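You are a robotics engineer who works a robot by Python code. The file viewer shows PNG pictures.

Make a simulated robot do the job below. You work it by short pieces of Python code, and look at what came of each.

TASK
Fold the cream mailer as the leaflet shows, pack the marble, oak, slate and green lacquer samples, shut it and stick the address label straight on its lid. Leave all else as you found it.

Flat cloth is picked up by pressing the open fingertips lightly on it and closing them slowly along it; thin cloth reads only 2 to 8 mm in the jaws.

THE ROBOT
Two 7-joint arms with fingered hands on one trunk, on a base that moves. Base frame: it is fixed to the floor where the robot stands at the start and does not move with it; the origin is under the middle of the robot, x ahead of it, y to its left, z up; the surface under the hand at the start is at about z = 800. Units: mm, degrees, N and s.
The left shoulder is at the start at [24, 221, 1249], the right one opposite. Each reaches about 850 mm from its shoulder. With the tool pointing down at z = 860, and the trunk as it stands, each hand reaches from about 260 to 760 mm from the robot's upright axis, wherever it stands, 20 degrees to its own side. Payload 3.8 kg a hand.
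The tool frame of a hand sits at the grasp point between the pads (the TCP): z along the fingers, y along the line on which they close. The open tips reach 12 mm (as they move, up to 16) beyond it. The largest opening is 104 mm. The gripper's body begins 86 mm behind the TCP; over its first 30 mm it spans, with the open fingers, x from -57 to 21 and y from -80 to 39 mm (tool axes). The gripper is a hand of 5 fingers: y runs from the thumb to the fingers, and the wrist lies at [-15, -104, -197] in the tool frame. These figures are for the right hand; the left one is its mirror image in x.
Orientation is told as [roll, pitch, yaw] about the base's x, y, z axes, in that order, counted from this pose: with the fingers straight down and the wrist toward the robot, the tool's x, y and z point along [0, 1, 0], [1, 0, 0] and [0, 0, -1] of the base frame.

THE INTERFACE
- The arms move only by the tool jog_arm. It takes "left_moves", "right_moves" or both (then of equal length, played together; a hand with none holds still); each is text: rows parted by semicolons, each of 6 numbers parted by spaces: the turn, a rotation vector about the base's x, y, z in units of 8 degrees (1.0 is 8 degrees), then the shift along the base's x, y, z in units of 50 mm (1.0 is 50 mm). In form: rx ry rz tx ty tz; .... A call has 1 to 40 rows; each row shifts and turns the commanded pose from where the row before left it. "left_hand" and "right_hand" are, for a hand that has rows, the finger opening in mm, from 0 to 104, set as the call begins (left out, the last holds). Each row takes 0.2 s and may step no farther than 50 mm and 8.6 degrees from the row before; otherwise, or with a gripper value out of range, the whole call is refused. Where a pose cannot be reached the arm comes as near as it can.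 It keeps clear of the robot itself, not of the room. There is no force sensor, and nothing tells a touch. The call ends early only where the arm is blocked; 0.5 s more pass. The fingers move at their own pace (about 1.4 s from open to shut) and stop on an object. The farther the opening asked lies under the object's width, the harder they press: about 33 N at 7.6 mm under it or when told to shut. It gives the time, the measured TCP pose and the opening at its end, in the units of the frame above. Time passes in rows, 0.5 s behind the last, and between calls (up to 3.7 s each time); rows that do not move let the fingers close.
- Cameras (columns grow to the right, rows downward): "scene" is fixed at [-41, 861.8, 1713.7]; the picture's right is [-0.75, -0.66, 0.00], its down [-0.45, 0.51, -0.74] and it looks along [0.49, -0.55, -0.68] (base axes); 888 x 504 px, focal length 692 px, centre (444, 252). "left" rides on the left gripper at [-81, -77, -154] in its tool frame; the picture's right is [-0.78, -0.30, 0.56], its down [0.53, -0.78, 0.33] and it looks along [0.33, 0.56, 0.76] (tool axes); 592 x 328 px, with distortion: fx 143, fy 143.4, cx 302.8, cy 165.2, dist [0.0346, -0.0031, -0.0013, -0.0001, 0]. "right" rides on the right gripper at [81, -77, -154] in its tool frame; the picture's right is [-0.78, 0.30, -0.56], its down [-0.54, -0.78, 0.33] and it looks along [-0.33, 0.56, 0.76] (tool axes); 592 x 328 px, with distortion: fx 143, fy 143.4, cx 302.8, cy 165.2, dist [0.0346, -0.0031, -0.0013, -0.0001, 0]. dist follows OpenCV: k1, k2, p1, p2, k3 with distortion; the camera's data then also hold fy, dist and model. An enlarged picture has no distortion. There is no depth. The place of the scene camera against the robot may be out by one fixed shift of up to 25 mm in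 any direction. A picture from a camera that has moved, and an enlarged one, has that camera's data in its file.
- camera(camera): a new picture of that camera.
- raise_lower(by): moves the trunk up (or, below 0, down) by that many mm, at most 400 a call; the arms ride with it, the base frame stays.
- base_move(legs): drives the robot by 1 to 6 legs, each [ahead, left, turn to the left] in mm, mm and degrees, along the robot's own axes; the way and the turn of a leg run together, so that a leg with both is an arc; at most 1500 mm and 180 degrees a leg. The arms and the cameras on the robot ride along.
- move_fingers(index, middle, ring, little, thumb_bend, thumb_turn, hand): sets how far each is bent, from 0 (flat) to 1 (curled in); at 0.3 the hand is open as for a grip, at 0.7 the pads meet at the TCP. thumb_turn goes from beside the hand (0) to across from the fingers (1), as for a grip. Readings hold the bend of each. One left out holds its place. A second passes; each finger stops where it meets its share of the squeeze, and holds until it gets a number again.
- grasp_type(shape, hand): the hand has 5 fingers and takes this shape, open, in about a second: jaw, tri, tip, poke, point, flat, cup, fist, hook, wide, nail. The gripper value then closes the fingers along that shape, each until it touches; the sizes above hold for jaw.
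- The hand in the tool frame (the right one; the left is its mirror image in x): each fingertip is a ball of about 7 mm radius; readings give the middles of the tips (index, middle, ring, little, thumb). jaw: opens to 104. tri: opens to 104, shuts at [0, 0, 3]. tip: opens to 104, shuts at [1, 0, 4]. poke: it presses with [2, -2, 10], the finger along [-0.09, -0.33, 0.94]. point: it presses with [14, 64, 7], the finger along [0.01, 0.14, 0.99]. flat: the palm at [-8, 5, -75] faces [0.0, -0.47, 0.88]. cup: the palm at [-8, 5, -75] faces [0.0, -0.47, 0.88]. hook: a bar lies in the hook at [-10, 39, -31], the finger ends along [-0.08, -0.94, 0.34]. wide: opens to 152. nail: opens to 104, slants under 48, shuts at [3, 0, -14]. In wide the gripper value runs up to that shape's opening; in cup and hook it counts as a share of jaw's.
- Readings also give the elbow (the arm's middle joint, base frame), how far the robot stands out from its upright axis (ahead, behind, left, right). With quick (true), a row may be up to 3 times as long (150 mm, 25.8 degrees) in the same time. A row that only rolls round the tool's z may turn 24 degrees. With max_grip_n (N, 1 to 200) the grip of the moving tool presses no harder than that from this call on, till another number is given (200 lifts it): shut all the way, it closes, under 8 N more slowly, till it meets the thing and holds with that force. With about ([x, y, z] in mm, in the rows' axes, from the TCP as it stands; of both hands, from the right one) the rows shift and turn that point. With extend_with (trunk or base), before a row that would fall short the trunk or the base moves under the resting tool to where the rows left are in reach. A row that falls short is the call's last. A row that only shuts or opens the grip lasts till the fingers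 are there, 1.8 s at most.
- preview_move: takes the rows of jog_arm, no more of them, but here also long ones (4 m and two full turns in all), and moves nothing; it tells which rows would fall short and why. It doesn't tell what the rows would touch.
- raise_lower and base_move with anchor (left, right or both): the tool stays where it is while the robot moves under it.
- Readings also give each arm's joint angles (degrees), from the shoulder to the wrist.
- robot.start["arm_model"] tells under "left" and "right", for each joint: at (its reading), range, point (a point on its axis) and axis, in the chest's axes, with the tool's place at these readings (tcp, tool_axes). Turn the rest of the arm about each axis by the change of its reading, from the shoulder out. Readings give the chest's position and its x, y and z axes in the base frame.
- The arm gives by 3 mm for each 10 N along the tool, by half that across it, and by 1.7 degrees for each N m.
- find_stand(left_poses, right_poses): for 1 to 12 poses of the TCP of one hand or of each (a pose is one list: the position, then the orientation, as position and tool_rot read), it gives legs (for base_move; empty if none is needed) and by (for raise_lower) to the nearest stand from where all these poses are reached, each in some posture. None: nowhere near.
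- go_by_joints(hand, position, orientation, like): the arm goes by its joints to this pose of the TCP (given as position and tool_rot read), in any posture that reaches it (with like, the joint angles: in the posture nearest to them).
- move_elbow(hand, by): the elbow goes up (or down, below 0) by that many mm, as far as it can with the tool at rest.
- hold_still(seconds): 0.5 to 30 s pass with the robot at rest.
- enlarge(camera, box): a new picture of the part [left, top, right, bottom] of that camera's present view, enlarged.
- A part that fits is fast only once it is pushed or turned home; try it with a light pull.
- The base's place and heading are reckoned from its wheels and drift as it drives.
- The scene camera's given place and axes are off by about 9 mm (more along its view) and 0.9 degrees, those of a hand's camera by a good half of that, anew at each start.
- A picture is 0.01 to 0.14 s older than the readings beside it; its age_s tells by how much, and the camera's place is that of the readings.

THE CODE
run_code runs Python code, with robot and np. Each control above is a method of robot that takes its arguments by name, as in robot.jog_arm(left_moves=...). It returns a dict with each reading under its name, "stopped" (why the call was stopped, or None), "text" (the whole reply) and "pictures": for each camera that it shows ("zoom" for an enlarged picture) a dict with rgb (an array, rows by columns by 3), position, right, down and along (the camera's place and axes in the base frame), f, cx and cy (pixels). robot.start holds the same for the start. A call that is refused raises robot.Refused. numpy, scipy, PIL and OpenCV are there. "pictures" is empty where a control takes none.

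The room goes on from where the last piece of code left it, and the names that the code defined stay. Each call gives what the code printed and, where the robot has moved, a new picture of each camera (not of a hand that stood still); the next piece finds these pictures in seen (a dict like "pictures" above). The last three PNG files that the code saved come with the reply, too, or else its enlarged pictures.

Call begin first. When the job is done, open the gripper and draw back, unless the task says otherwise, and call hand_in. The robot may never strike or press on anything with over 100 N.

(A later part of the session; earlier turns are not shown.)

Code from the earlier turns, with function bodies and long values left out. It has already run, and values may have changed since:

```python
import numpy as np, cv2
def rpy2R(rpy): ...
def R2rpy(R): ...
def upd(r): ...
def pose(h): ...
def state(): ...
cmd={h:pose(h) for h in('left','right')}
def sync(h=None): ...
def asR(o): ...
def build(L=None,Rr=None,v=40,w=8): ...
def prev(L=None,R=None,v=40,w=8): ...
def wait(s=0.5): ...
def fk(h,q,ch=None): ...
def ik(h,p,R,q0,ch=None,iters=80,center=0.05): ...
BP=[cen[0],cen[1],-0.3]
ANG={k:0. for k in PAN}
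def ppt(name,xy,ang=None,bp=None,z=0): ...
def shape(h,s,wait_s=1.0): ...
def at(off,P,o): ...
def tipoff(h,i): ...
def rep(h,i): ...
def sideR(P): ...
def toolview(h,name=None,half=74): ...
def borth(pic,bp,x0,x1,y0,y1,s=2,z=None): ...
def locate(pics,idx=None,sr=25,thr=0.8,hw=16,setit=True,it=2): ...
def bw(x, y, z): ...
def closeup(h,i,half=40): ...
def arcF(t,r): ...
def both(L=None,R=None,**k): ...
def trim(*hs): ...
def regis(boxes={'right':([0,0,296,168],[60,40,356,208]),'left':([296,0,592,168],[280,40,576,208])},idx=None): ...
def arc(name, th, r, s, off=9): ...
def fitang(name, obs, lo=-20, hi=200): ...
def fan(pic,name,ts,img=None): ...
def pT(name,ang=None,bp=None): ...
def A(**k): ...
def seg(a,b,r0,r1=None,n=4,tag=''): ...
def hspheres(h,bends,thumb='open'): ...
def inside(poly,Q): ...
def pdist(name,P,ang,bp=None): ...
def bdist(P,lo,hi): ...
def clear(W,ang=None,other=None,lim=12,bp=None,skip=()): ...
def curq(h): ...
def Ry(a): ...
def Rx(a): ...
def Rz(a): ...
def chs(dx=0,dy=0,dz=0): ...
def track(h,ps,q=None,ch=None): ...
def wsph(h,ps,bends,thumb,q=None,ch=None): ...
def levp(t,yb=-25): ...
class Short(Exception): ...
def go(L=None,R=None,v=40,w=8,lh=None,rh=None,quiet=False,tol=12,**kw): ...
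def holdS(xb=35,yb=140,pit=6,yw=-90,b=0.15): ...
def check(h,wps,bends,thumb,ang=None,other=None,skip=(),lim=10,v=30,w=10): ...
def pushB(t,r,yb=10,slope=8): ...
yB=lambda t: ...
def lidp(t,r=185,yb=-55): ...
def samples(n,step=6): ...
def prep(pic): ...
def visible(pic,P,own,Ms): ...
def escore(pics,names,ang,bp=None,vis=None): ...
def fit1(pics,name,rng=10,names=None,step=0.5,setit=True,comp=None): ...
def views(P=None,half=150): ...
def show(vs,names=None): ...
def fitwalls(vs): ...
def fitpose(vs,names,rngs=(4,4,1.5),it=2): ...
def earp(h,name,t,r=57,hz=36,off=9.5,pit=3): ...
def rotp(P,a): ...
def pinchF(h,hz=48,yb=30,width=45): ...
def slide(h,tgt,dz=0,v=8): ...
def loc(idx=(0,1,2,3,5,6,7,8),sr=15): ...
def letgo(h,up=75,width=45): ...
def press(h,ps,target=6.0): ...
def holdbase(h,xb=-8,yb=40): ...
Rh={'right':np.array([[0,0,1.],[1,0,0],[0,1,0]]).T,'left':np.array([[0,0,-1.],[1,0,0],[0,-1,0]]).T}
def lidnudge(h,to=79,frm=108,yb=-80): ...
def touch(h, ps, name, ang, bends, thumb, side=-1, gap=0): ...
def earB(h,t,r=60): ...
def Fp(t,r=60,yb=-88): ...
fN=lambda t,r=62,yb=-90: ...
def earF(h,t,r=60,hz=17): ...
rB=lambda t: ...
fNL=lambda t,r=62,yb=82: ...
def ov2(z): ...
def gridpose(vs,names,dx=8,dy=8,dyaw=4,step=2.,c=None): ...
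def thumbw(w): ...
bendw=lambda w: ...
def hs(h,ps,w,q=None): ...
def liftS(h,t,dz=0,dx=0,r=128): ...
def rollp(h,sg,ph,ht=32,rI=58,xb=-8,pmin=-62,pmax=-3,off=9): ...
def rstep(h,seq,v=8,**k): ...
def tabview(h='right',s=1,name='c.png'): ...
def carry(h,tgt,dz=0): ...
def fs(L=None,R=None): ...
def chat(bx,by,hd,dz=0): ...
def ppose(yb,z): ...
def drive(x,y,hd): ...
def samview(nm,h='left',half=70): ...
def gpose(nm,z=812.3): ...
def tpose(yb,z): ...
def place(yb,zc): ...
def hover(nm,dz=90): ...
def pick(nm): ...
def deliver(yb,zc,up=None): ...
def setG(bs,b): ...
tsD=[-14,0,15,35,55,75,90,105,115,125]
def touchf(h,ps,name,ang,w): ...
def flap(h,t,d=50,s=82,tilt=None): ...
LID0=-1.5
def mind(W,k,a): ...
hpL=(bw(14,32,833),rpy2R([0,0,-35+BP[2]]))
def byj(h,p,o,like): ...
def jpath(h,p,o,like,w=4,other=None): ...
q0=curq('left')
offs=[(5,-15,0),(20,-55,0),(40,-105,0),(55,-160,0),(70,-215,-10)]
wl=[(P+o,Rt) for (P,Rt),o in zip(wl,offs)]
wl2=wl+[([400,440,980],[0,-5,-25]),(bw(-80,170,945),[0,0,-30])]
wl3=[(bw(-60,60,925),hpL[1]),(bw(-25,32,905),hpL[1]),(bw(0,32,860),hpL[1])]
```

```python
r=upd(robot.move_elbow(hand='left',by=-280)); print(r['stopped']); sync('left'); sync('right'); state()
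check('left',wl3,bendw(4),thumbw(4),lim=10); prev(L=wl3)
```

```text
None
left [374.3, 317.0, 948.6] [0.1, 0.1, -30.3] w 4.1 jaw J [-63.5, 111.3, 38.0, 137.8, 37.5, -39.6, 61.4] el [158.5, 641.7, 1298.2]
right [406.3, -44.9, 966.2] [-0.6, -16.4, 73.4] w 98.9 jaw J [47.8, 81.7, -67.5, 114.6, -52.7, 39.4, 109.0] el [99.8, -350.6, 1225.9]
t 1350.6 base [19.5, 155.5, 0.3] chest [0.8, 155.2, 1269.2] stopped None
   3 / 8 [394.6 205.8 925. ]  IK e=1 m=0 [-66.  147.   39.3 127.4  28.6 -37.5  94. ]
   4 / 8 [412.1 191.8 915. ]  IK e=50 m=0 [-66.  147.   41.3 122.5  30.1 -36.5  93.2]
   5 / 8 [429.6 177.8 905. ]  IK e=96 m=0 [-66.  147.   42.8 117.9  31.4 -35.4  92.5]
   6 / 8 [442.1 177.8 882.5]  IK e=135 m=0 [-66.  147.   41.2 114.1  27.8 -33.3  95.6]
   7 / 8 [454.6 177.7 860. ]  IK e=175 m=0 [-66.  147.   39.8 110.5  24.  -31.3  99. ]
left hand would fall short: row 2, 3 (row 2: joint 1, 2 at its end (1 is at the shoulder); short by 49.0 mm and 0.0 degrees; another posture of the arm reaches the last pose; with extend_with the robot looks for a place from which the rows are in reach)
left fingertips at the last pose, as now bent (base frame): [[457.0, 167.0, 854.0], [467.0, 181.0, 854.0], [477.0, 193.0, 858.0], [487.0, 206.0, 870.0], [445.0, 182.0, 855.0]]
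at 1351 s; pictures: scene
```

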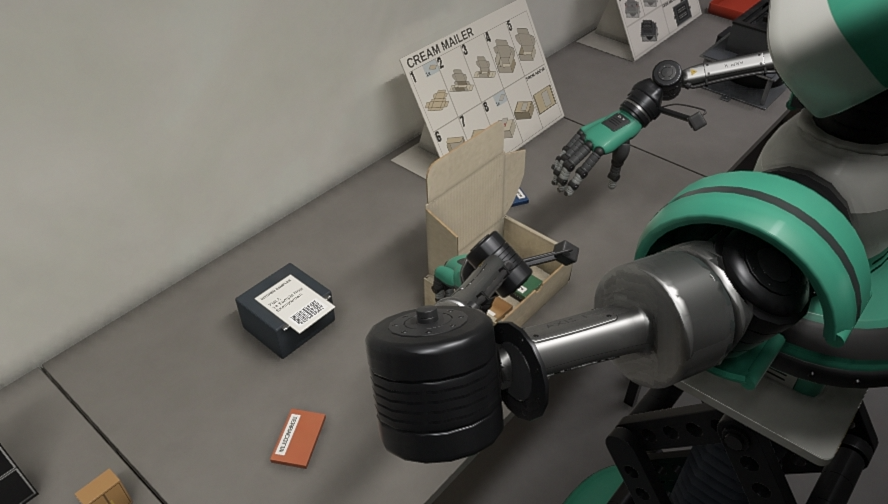

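```python
p,R=cmd['left']; both(L=[([365,390,985],[0,-5,-32])],v=25); state()
def ik0(h,p,o,like): return ik(h,np.array(p,float),asR(o),like,center=0.0)
for like in ([40,100,-65,135,35,-35,50],[25,70,-50,135,40,-55,35]):
    q1,e,m,pts=ik0('left',[365,390,985],[0,-5,-32],like); q0=curq('left'); print('target',np.round(q1),round(e),round(m),np.round(pts[3]))
    for f in np.linspace(0,1,7):
        q=q0+(q1-q0)*f; P,Rt,_,_=fk('left',q); print('  ',np.round(P),clear(hs('left',(P,Rt),4,q),lim=60))
```

```text
left [364.4, 389.5, 984.8] [0.2, -5.3, -31.8] w 4.1 jaw J [-40.7, 72.1, 24.8, 140.6, 58.7, -46.5, 12.0] el [4.1, 659.5, 1194.9]
right [405.4, -44.8, 965.4] [-0.6, -16.4, 73.4] w 98.9 jaw J [47.0, 81.4, -66.9, 114.4, -52.8, 39.4, 108.9] el [99.8, -350.6, 1225.9]
t 1351.8 base [19.5, 155.5, 0.2] chest [-1.3, 155.6, 1269.2] stopped None
target [ 37.  98. -59. 140.  57. -31.  28.] 0 4 [  39.  670. 1290.]
   [365. 389. 984.] 
   [369. 356. 988.] 
   [368. 338. 989.] 
   [367. 335. 987.] 
   [366. 345. 985.] 
   [365. 365. 984.] 
   [365. 390. 985.] 
target [ 22. 100. -44. 140.  55. -28.  31.] 0 4 [  45.  668. 1304.]
   [365. 389. 984.] 
   [369. 360. 987.] 
   [369. 343. 988.] 
   [367. 339. 987.] 
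   [366. 347. 985.] 
   [366. 365. 984.] 
   [365. 390. 985.]
at 1352 s; pictures: scene, left
```

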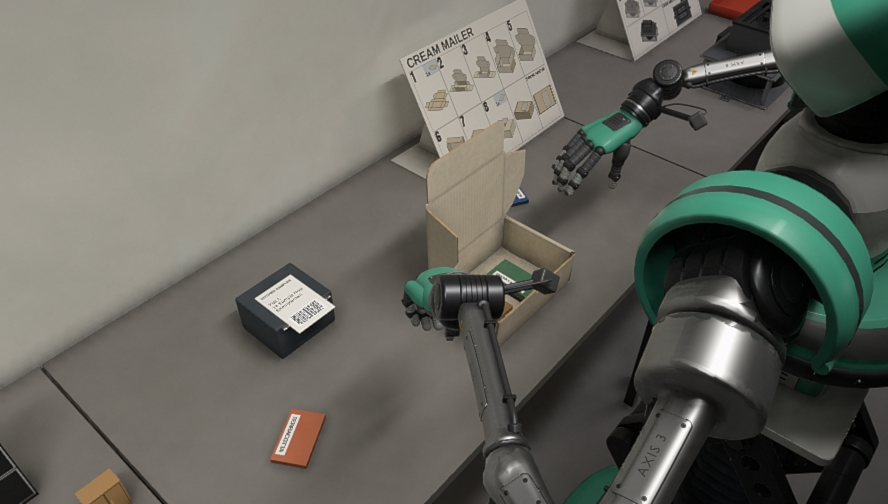

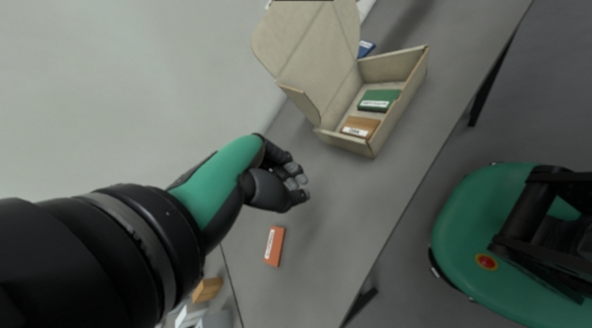

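```python
wl3=[(bw(-80,170,940),[0,0,-32]),(bw(-60,60,925),hpL[1]),(bw(-25,32,905),hpL[1]),(bw(0,32,860),hpL[1])]
print([np.round(q) for q,e,m in track('left',build(wl3,None,30,8)['left'])[::3]])
check('left',wl3,bendw(4),thumbw(4),lim=10); prev(L=wl3)
both(L=wl3,v=20); trim('left'); state()
vs=views(bw(40,30,900),120); show(vs)
```

```text
[array([-23.,  86.,   2., 140.,  51., -41.,  29.]), array([ 13.,  56., -35., 135.,  37., -65.,  24.]), array([ 26.,  42., -51., 127.,  29., -71.,  28.]), array([ 33.,  34., -58., 112.,  28., -64.,  27.])]
every row is in reach
left fingertips at the last pose, as now bent (base frame): [[457.0, 166.0, 854.0], [467.0, 180.0, 854.0], [477.0, 193.0, 858.0], [487.0, 206.0, 870.0], [445.0, 182.0, 855.0]]
left [455.7, 177.3, 860.4] [0.1, 0.1, -35.2] w 4.1 jaw J [23.3, 26.4, -46.9, 106.4, 24.4, -64.7, 15.7] el [153.3, 487.4, 1020.9]
right [406.4, -46.5, 964.3] [-0.5, -16.4, 73.4] w 98.9 jaw J [47.1, 81.5, -66.8, 114.5, -52.8, 39.4, 109.0] el [99.8, -350.6, 1225.9]
t 1357.2 base [19.5, 155.5, 0.2] chest [-0.2, 155.6, 1271.0] stopped None
at 1357 s; pictures: scene, left, a.png, b.png
```

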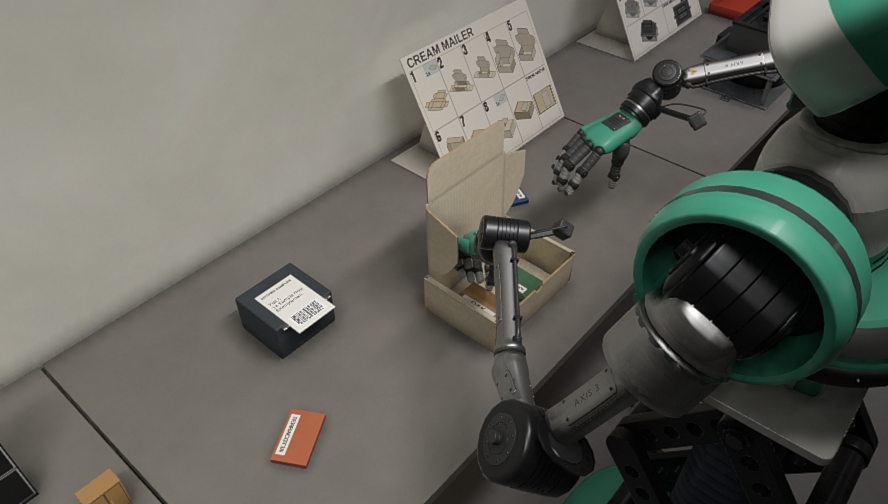

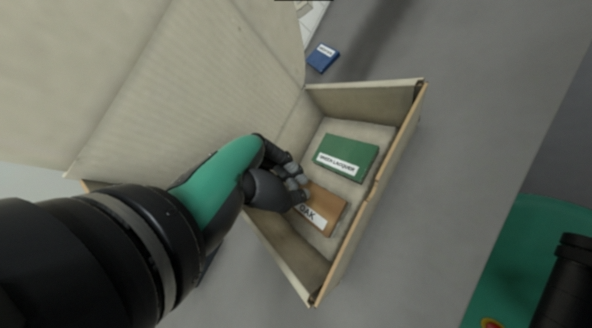

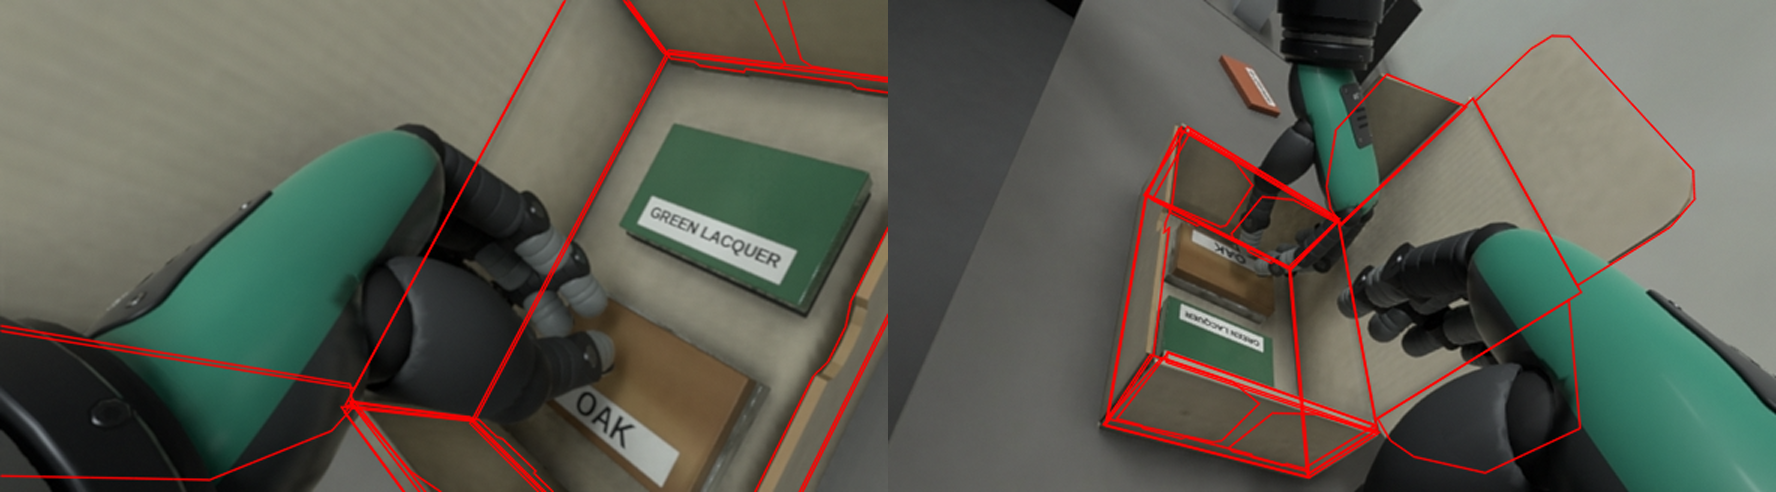

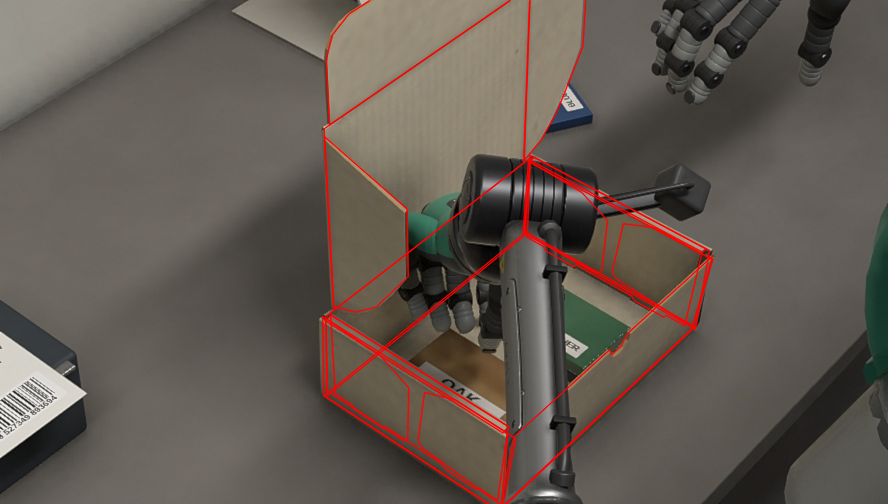

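```python
hpL=(bw(14,33,833),rpy2R([0,0,-35+BP[2]]))
press('left',hpL,6.0)
WL=hs('left',pose('left'),4,curq('left'))
def flap(h,t,d=50,s=82,tilt=None,w=104):
    sg=1 if h=='left' else -1; nm='DL' if sg>0 else 'DR'
    th=np.interp(t,[0,15,65,90,125],[0,8,8,2,-6]) if tilt is None else tilt
    a=A(**{nm:t,'lid':LID0+th})
    P=ppt(nm,[151+s,sg*(102+d)],a,z=-9.5)[0]
    turn=np.interp(t,[0,60,125],[-3,10,30])
    R=Rz(BP[2])@Rz(sg*turn)@Rx(sg*8)@Rh[h]
    return touchf(h,at([sg*11,w/2+6,3.5],P,R),nm,a,w),a
for W_ in (104,70):
  for t in [0,35,75,105,130]:
    ps,a=flap('right',t,w=W_); print(W_,t,ps[0],clear(hs('right',ps,W_),a,WL,lim=10))
p0=flap('right',0)[0]
wr=[(p0[0]+[-40,-120,10],p0[1]),(p0[0]+[15,-70,0],p0[1]),(p0[0]+[15,0,0],p0[1])]
check('right',wr,[.3]*4,'open',other=WL)
for q,e,m in track('right',build(None,wr+[flap('right',t)[0] for t in tsD[1:]],30,10)['right'])[::4]: print(q,round(e),round(m))
prev(R=wr+[flap('right',t)[0] for t in tsD[1:]])
vs=views(bw(40,30,900),120); print(fit1(vs,'lid',6,['T','lid','DR']),fit1(vs,'DL',8)); show(vs)
```

```text
left press dz -6.100000000000023 [ 1.6 -0.6  8. ] [-0.2, -0.9, -35.1] [831.2 830.6 835.1 847.8 833. ] [0.7, 0.69, 0.68, 0.69, 0.72, 1.0]
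104 0 [486.5 -11.2 969.8] DR:rng -4
104 35 [444.    0.  967.5] DR:rngT 0
104 75 [423.7  34.5 967.1] DR:idxT -0
104 105 [431.7  69.1 973.1] DR:idxT -0
104 130 [447.1  95.5 975.6] DR:midT -0, ARM thbT-cam 21
70 0 [503.5 -10.3 969.8] DR:rngT 0
70 35 [461.2  -1.5 967.6] DR:rngT 0
70 75 [440.3  29.7 967.1] DR:idxT 0
70 105 [447.   61.6 973.1] DR:idxT -0
70 130 [461.5  86.5 975.7] DR:midT -0
   15 / 16 [501.5 -11.2 969.8] DR:idx 9
[ 45.9  80.9 -66.  109.7 -43.6  41.9 108.5] 0 34
[ 41.2  78.6 -67.2  93.6 -14.2  50.3 113.6] 0 50
[ 38.4  77.9 -73.1  85.7  10.6  53.4 126.7] 0 45
[ 49.2  67.7 -83.2  79.7  16.6  47.3 132. ] 0 40
[ 50.9  66.9 -87.1  90.9  24.5  36.7 122.4] 0 50
[ 14.6  71.1 -60.3 116.9  78.5  25.2  57.8] 0 27
[  8.3  54.4 -55.  121.7 118.8  35.9   6.7] 0 22
every row is in reach
right fingertips at the last pose, as now bent (base frame): [[496.0, 63.0, 981.0], [497.0, 63.0, 963.0], [495.0, 57.0, 947.0], [482.0, 40.0, 935.0], [394.0, 122.0, 974.0]]
(-2.0, 2.3) (89.0, 1.3)
at 1362 s; pictures: scene, left, a.png, b.png
```

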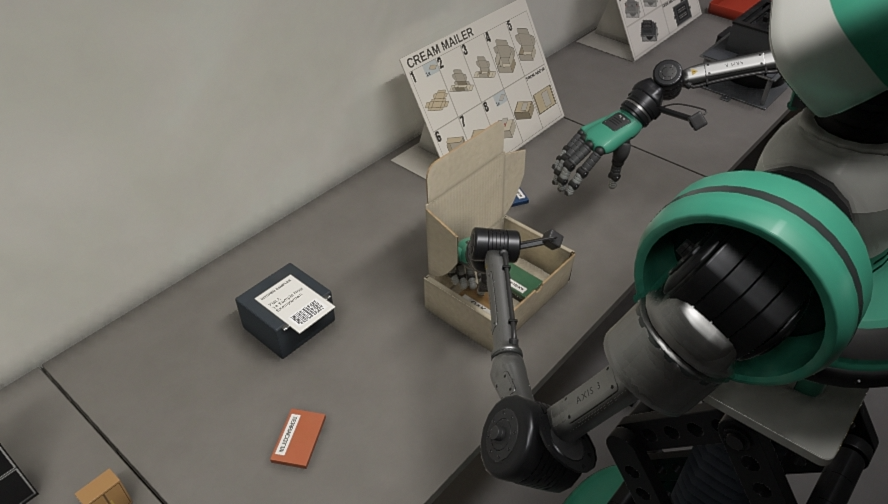

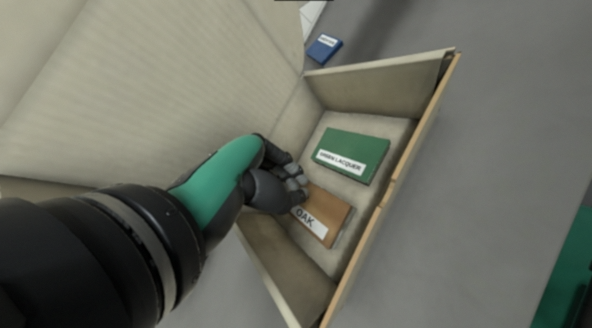

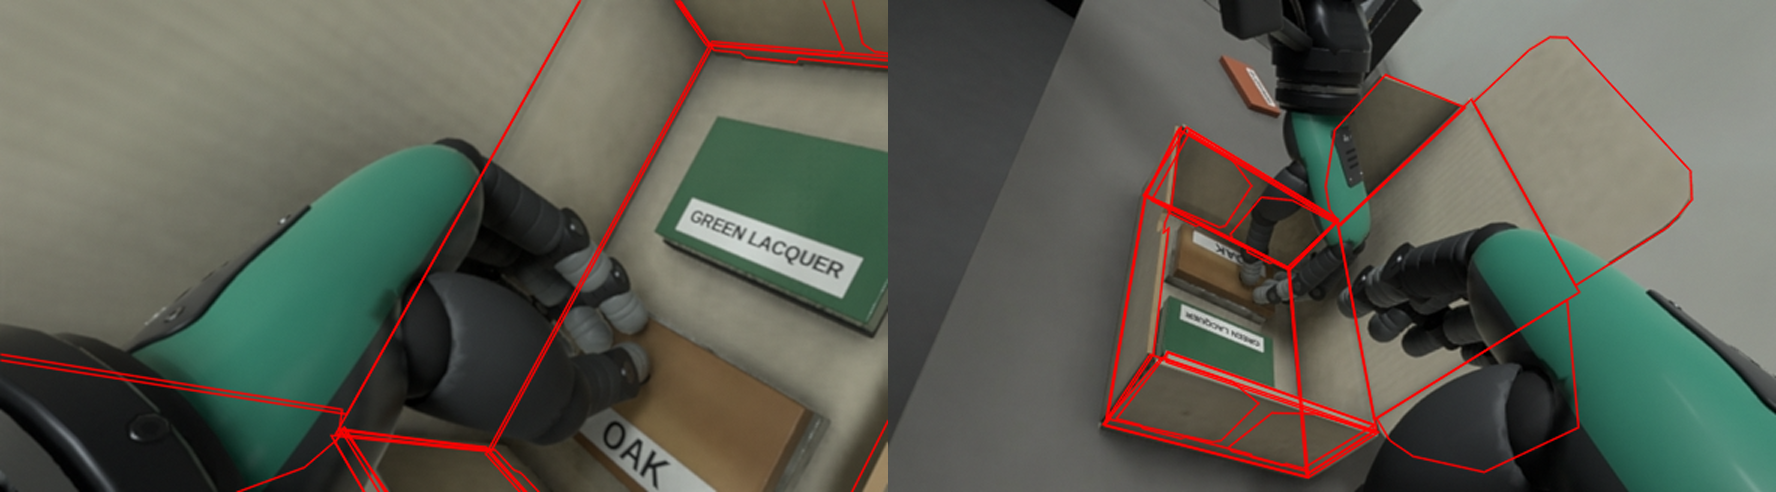

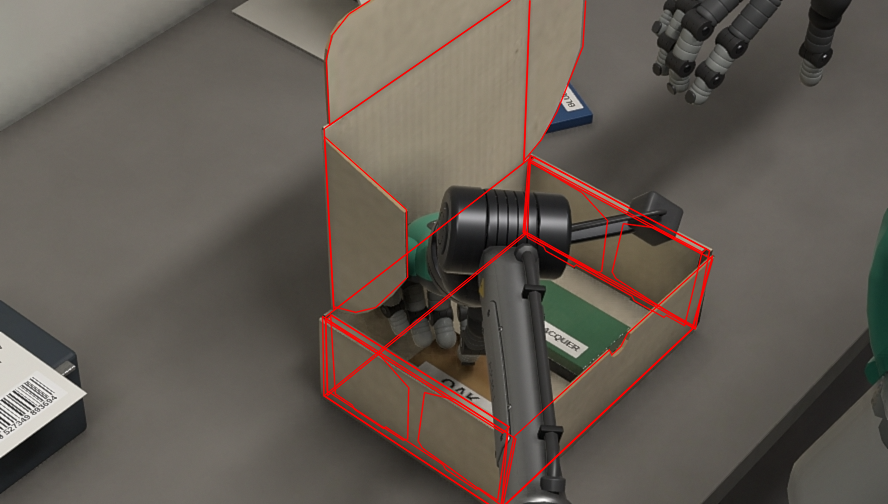

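```python
W_=86
p0=flap('right',0,w=W_)[0]
wr=[(p0[0]+[-40,-120,10],p0[1]),(p0[0]+[15,-70,0],p0[1]),(p0[0]+[15,0,0],p0[1])]
both(R=wr,v=25,rh=W_); trim('right')
both(R=[flap('right',t,w=W_)[0] for t in (0,15,35,52)],v=8,w=4); rep('right',1)
ANG.update(DR=48,lid=LID0+10)
vs=views(bw(50,-70,950),130)
print(fit1(vs,'lid',12,['T','lid','DL']),fit1(vs,'DR',16)); show(vs)
```

```text
right tip [490.1   3.7 953.7] tcp err [ 0.5 -2.5 -0.6] rot [81.4, 0.0, -8.5] off [-11.4, 49.9, 4.0] [0.37, 0.37, 0.37, 0.37, 0.38, 0.98]
(9.5, 1.9) (44.0, 1.9)
at 1370 s; pictures: scene, right, left, a.png, b.png
```

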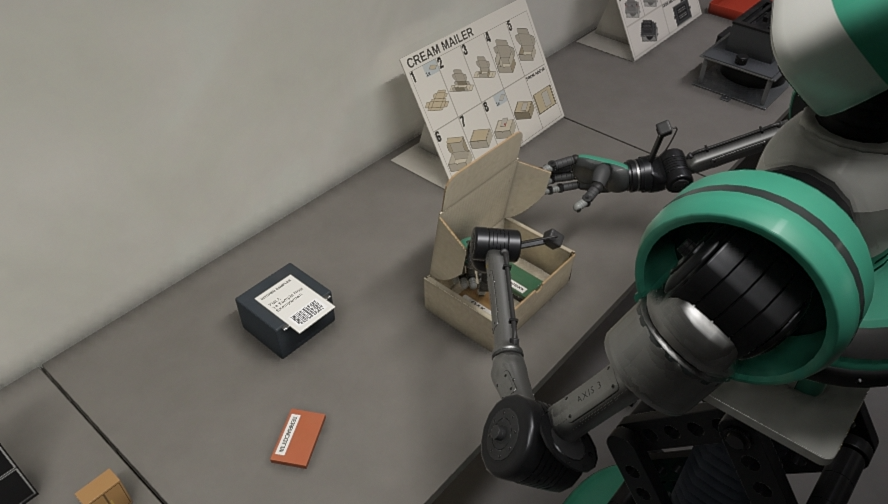

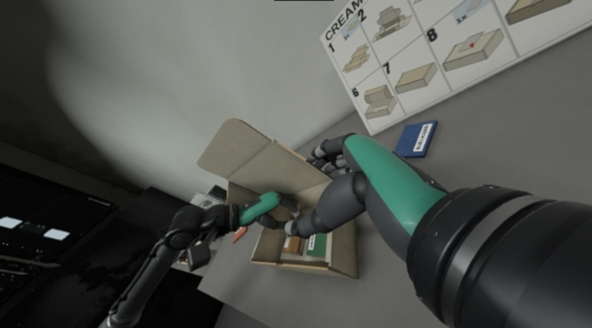

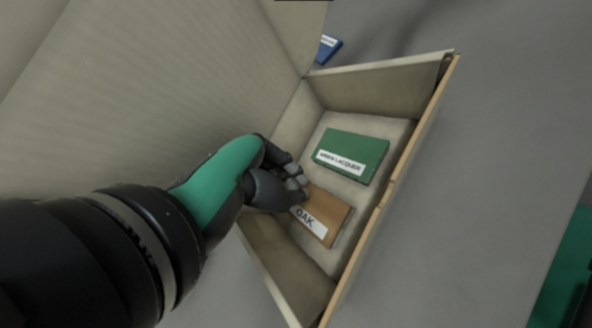

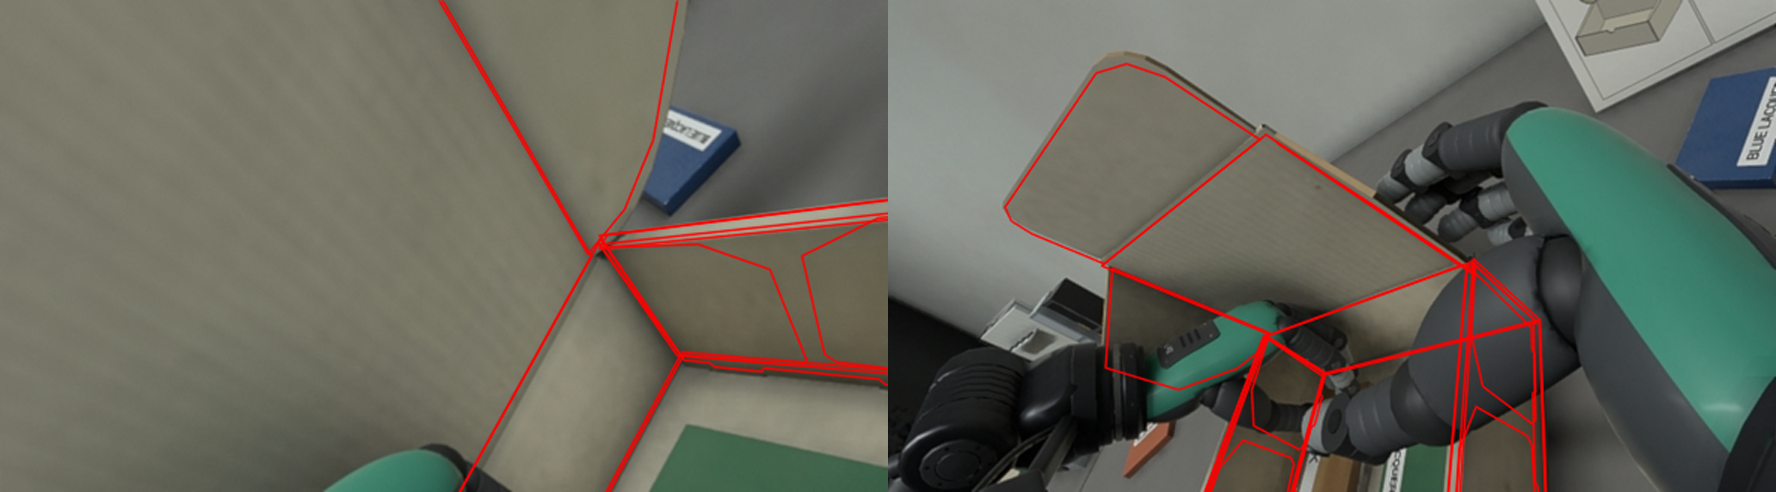

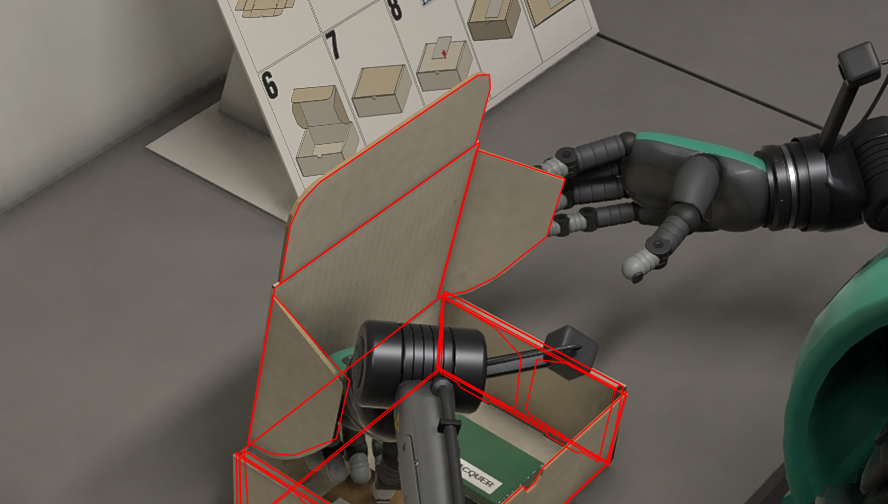

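```python
both(R=[flap('right',t,tilt=th,w=W_)[0] for t,th in ((65,9),(78,7),(92,3),(105,0),(119,-4))],v=8,w=4); rep('right',1)
ANG.update(DR=119,lid=LID0)
vs=views(bw(50,-70,950),130)
print(fit1(vs,'lid',12,['T','lid','DL']),fit1(vs,'DR',12)); show(vs)
```

```text
right tip [490.9  54.4 962.5] tcp err [-1.3 -4.3 -0.5] rot [81.8, -0.1, -28.6] off [-11.4, 49.9, 4.0] [0.36, 0.37, 0.37, 0.37, 0.38, 0.98]
(-1.5, 1.9) (120.0, 1.9)
at 1373 s; pictures: scene, right, a.png, b.png
```

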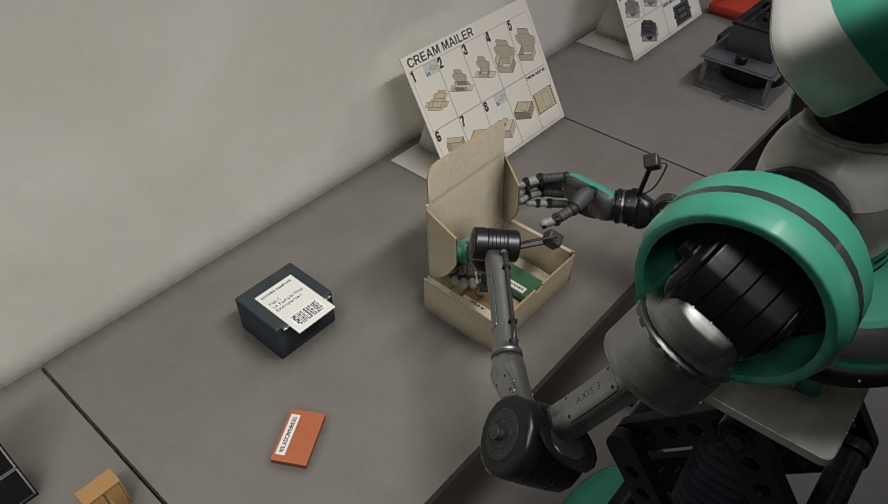

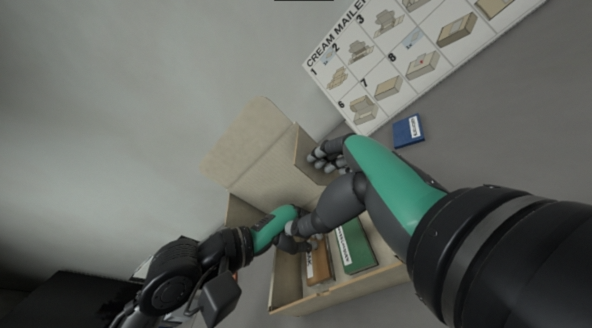

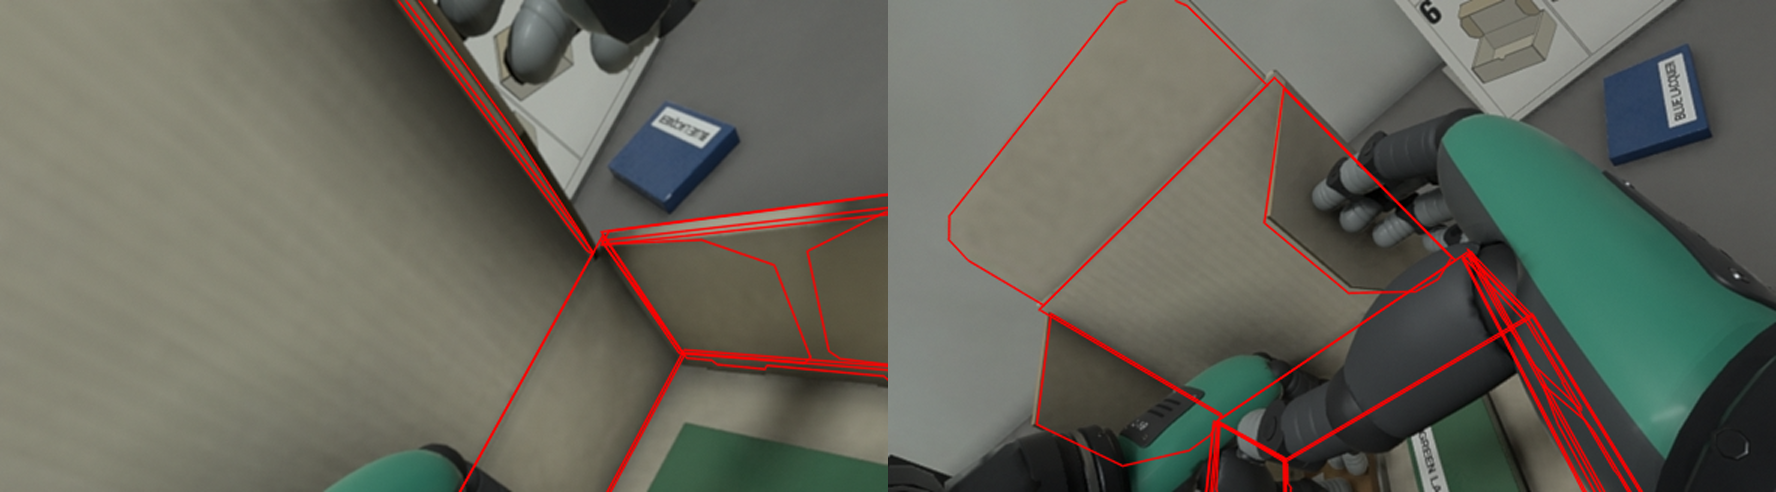

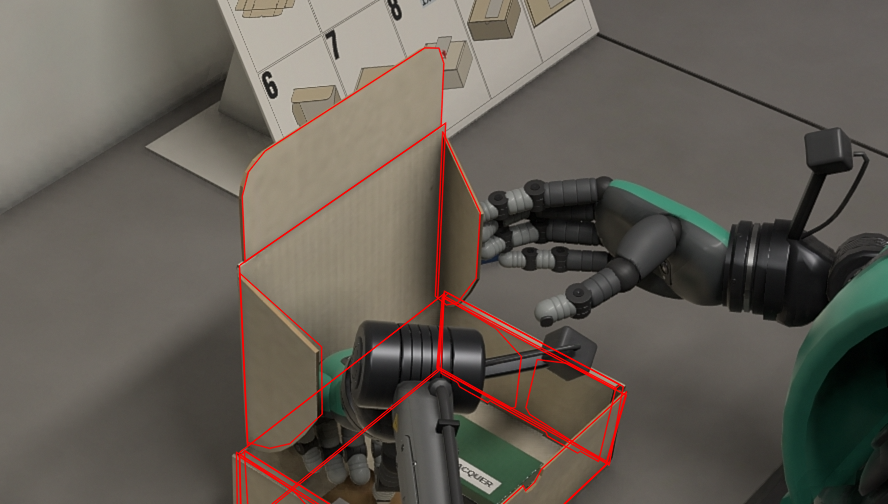

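```python
state()
print(ANG, BP, W_)
```

```text
left [470.4, 178.6, 834.9] [-0.2, -0.6, -35.2] w 5.0 jaw J [23.6, 24.8, -47.3, 99.7, 24.6, -59.3, 13.5] el [159.8, 481.6, 1020.9]
right [446.0, 76.2, 974.3] [81.8, -0.1, -28.6] w 84.3 jaw J [-23.1, 18.6, -12.1, 121.3, 36.4, -9.7, 59.5] el [-52.3, -153.2, 1003.2]
t 1372.9 base [19.5, 155.5, 0.2] chest [-0.6, 154.5, 1270.6] stopped None
{'base': 0.0, 'F': 85.5, 'B': 89.5, 'lid': -1.5, 'T': 0, 'SL': 90, 'PL': 90, 'IL': 90, 'EFL': 90, 'EBL': 90, 'DL': 89.0, 'SR': 90, 'PR': 90, 'IR': 90, 'EFR': 90, 'EBR': 90, 'DR': 120.0, 'tilt': 0.0} [np.float64(454.625), np.float64(145.75), np.float64(-0.006250000000000477)] 86
at 1373 s; pictures: none, as the robot has not moved
```

```python
p1,a1=flap('right',124,tilt=-5.5,w=W_); p2,a2=flap('right',129,tilt=-7,w=W_)
print(p1[0],p2[0])
both(R=[p1,p2],v=15,w=4)
wait(0.6)
ANG['DR']=131
vs=views(); print(fit1(vs,'DR',10)); show(vs); state()
```

```text
[451.7  85.8 975.6] [455.9  90.  976.3]
(136.0, 1.8)
left [470.2, 178.5, 835.2] [-0.2, -0.6, -35.2] w 4.1 jaw J [23.7, 24.8, -47.3, 99.7, 24.6, -59.3, 13.5] el [159.8, 481.6, 1020.9]
right [454.9, 88.0, 976.1] [81.8, -0.1, -30.2] w 84.1 jaw J [-22.0, 12.9, -12.3, 120.4, 33.0, -11.5, 58.2] el [-48.8, -123.8, 997.6]
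t 1374.5 base [19.4, 155.5, 0.2] chest [-0.9, 154.5, 1270.6] stopped None
at 1375 s; pictures: scene, right, a.png, b.png
```

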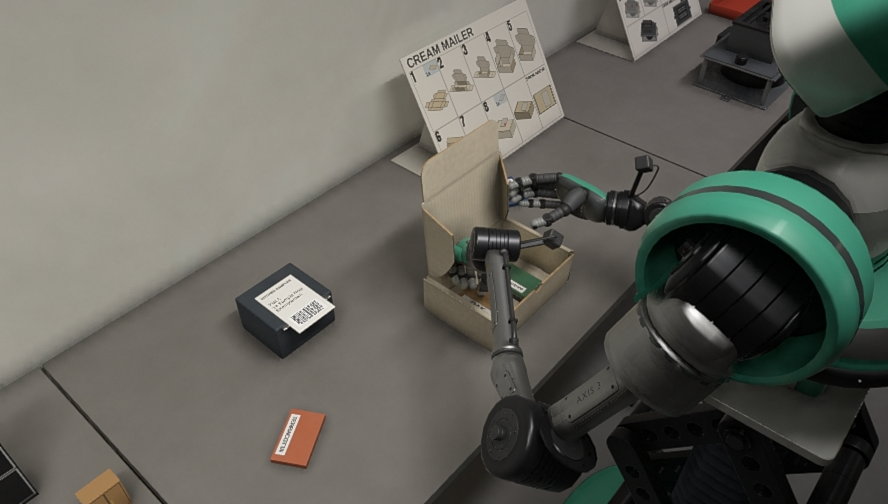

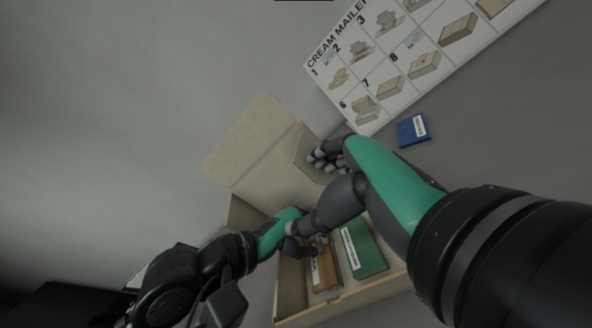

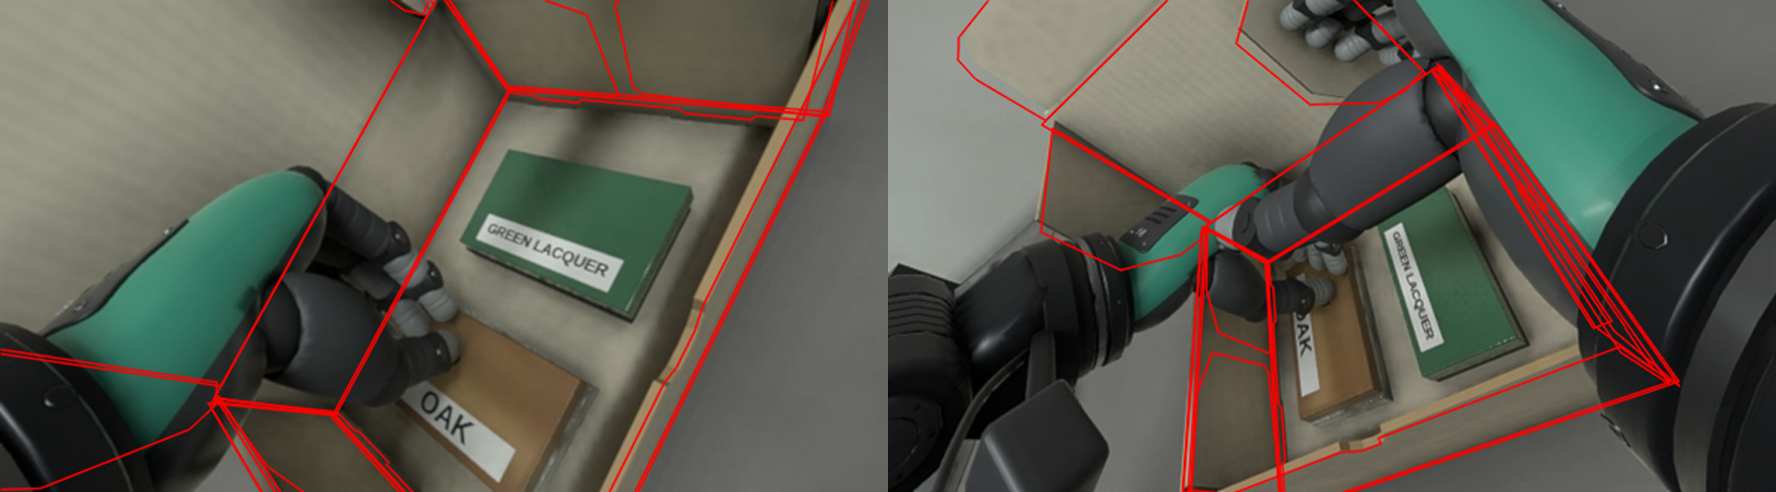

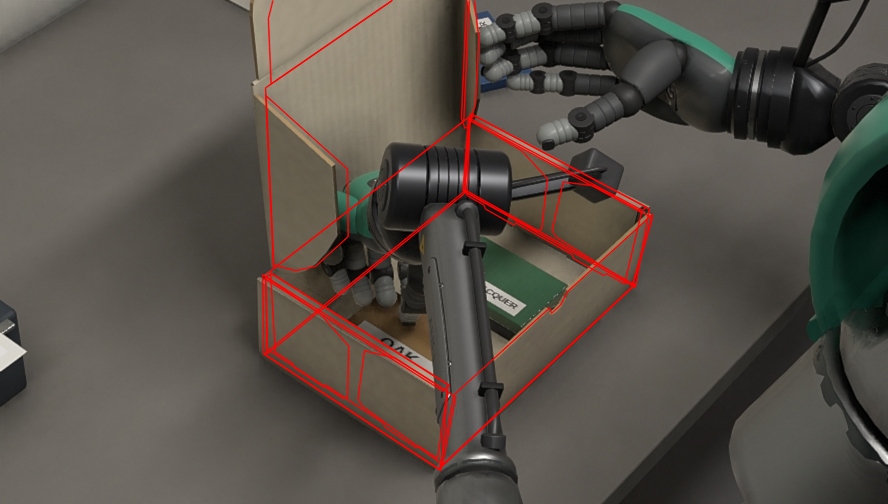

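```python
wp=[flap('right',t,tilt=tl,w=W_)[0] for t,tl in [(120,-4),(108,0),(95,0),(80,0),(70,0)]]
both(R=wp,v=25,w=6)
wait(0.6)
ANG['DR']=90
vs=views(bw(30,0,930),160); print(fit1(vs,'lid',6,['lid','T']),fit1(vs,'DR',12),fit1(vs,'DL',8)); show(vs); state()
```

```text
(-0.5, 3.9) (91.5, 1.8) (85.0, 1.3)
left [470.2, 178.7, 834.8] [-0.2, -0.6, -35.2] w 5.8 jaw J [23.6, 24.8, -47.3, 99.7, 24.5, -59.2, 13.5] el [159.8, 481.6, 1020.9]
right [442.9, 24.6, 972.1] [82.0, 0.1, -13.2] w 84.2 jaw J [-0.2, 64.8, -38.6, 113.5, 53.1, 15.7, 79.9] el [60.2, -320.8, 1124.9]
t 1376.9 base [19.5, 155.5, 0.2] chest [-0.7, 154.8, 1270.9] stopped None
at 1377 s; pictures: scene, right, a.png, b.png
```

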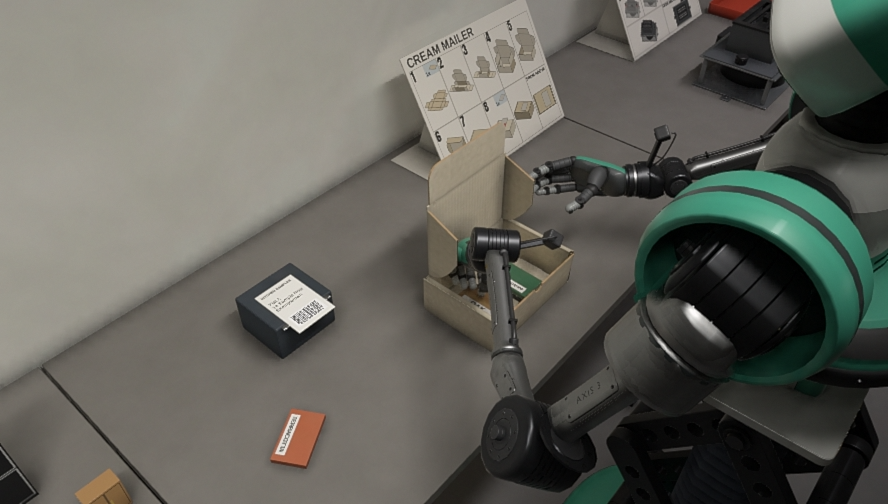

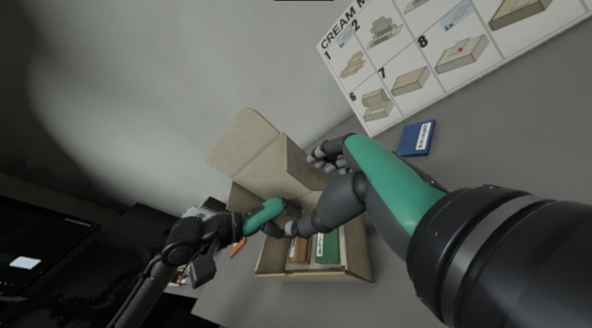

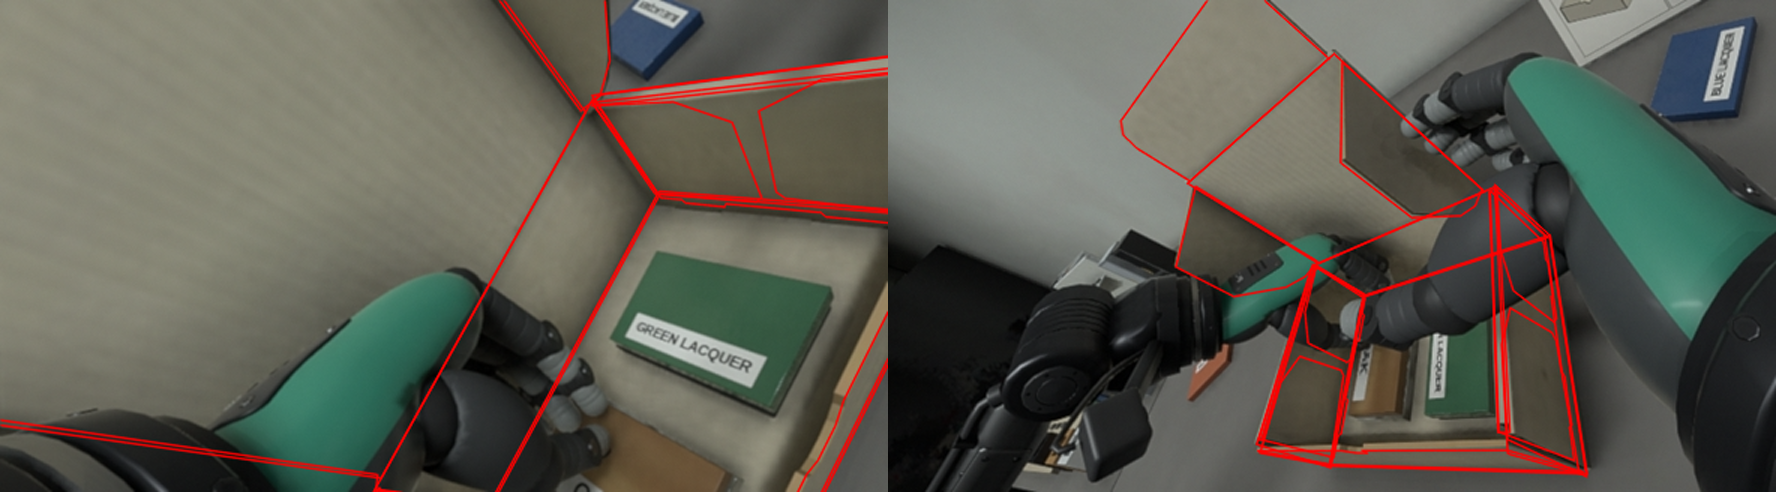

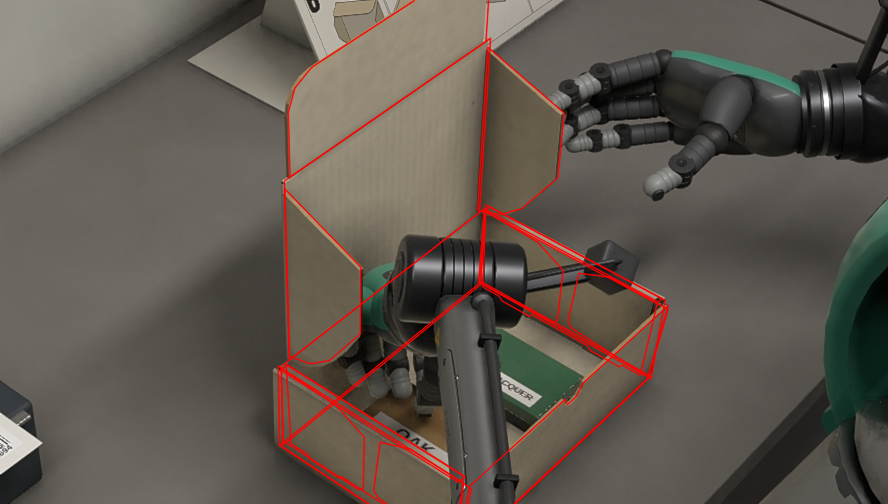

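```python
ANG['DL']=87
oL=[0,0,-35]
wl=[(bw(8,33,845),oL),(bw(0,32,860),oL),(bw(-25,32,905),oL),(bw(-60,60,925),oL),(bw(-80,170,940),oL)]
print(cmd['left'][0],R2rpy(cmd['left'][1]))
oth=hs('right',cmd['right'],W_,curq('right'))
check('left',wl,bendw(4),thumbw(4),other=oth,lim=8)
```

```text
[468.6 178.7 826.9] [  0.   0. -35.]
at 1377 s; pictures: none, as the robot has not moved
```

```python
pR,RR=cmd['right']
both(R=[(pR+[-15,-25,0],RR),(pR+[-70,-25,20],RR)],v=30)
both(L=wl[:2],v=15); both(L=wl[2:],v=30)
wait(0.6)
vs=views(bw(30,0,930),150)
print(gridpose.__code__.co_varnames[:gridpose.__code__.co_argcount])
print(fit1(vs,'lid',6,['lid','T']),fit1(vs,'DR',10),fit1(vs,'DL',10),fit1(vs,'F',6)); show(vs); state()
```

```text
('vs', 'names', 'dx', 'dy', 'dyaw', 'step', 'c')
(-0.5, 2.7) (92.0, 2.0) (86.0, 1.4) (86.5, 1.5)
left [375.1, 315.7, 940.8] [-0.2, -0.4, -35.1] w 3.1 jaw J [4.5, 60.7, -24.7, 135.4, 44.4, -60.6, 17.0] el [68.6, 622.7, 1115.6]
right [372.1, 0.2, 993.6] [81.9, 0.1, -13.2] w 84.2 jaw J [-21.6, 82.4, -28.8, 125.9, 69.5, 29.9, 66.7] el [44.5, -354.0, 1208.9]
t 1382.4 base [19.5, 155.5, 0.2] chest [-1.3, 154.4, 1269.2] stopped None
at 1382 s; pictures: scene, right, left, a.png, b.png
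```

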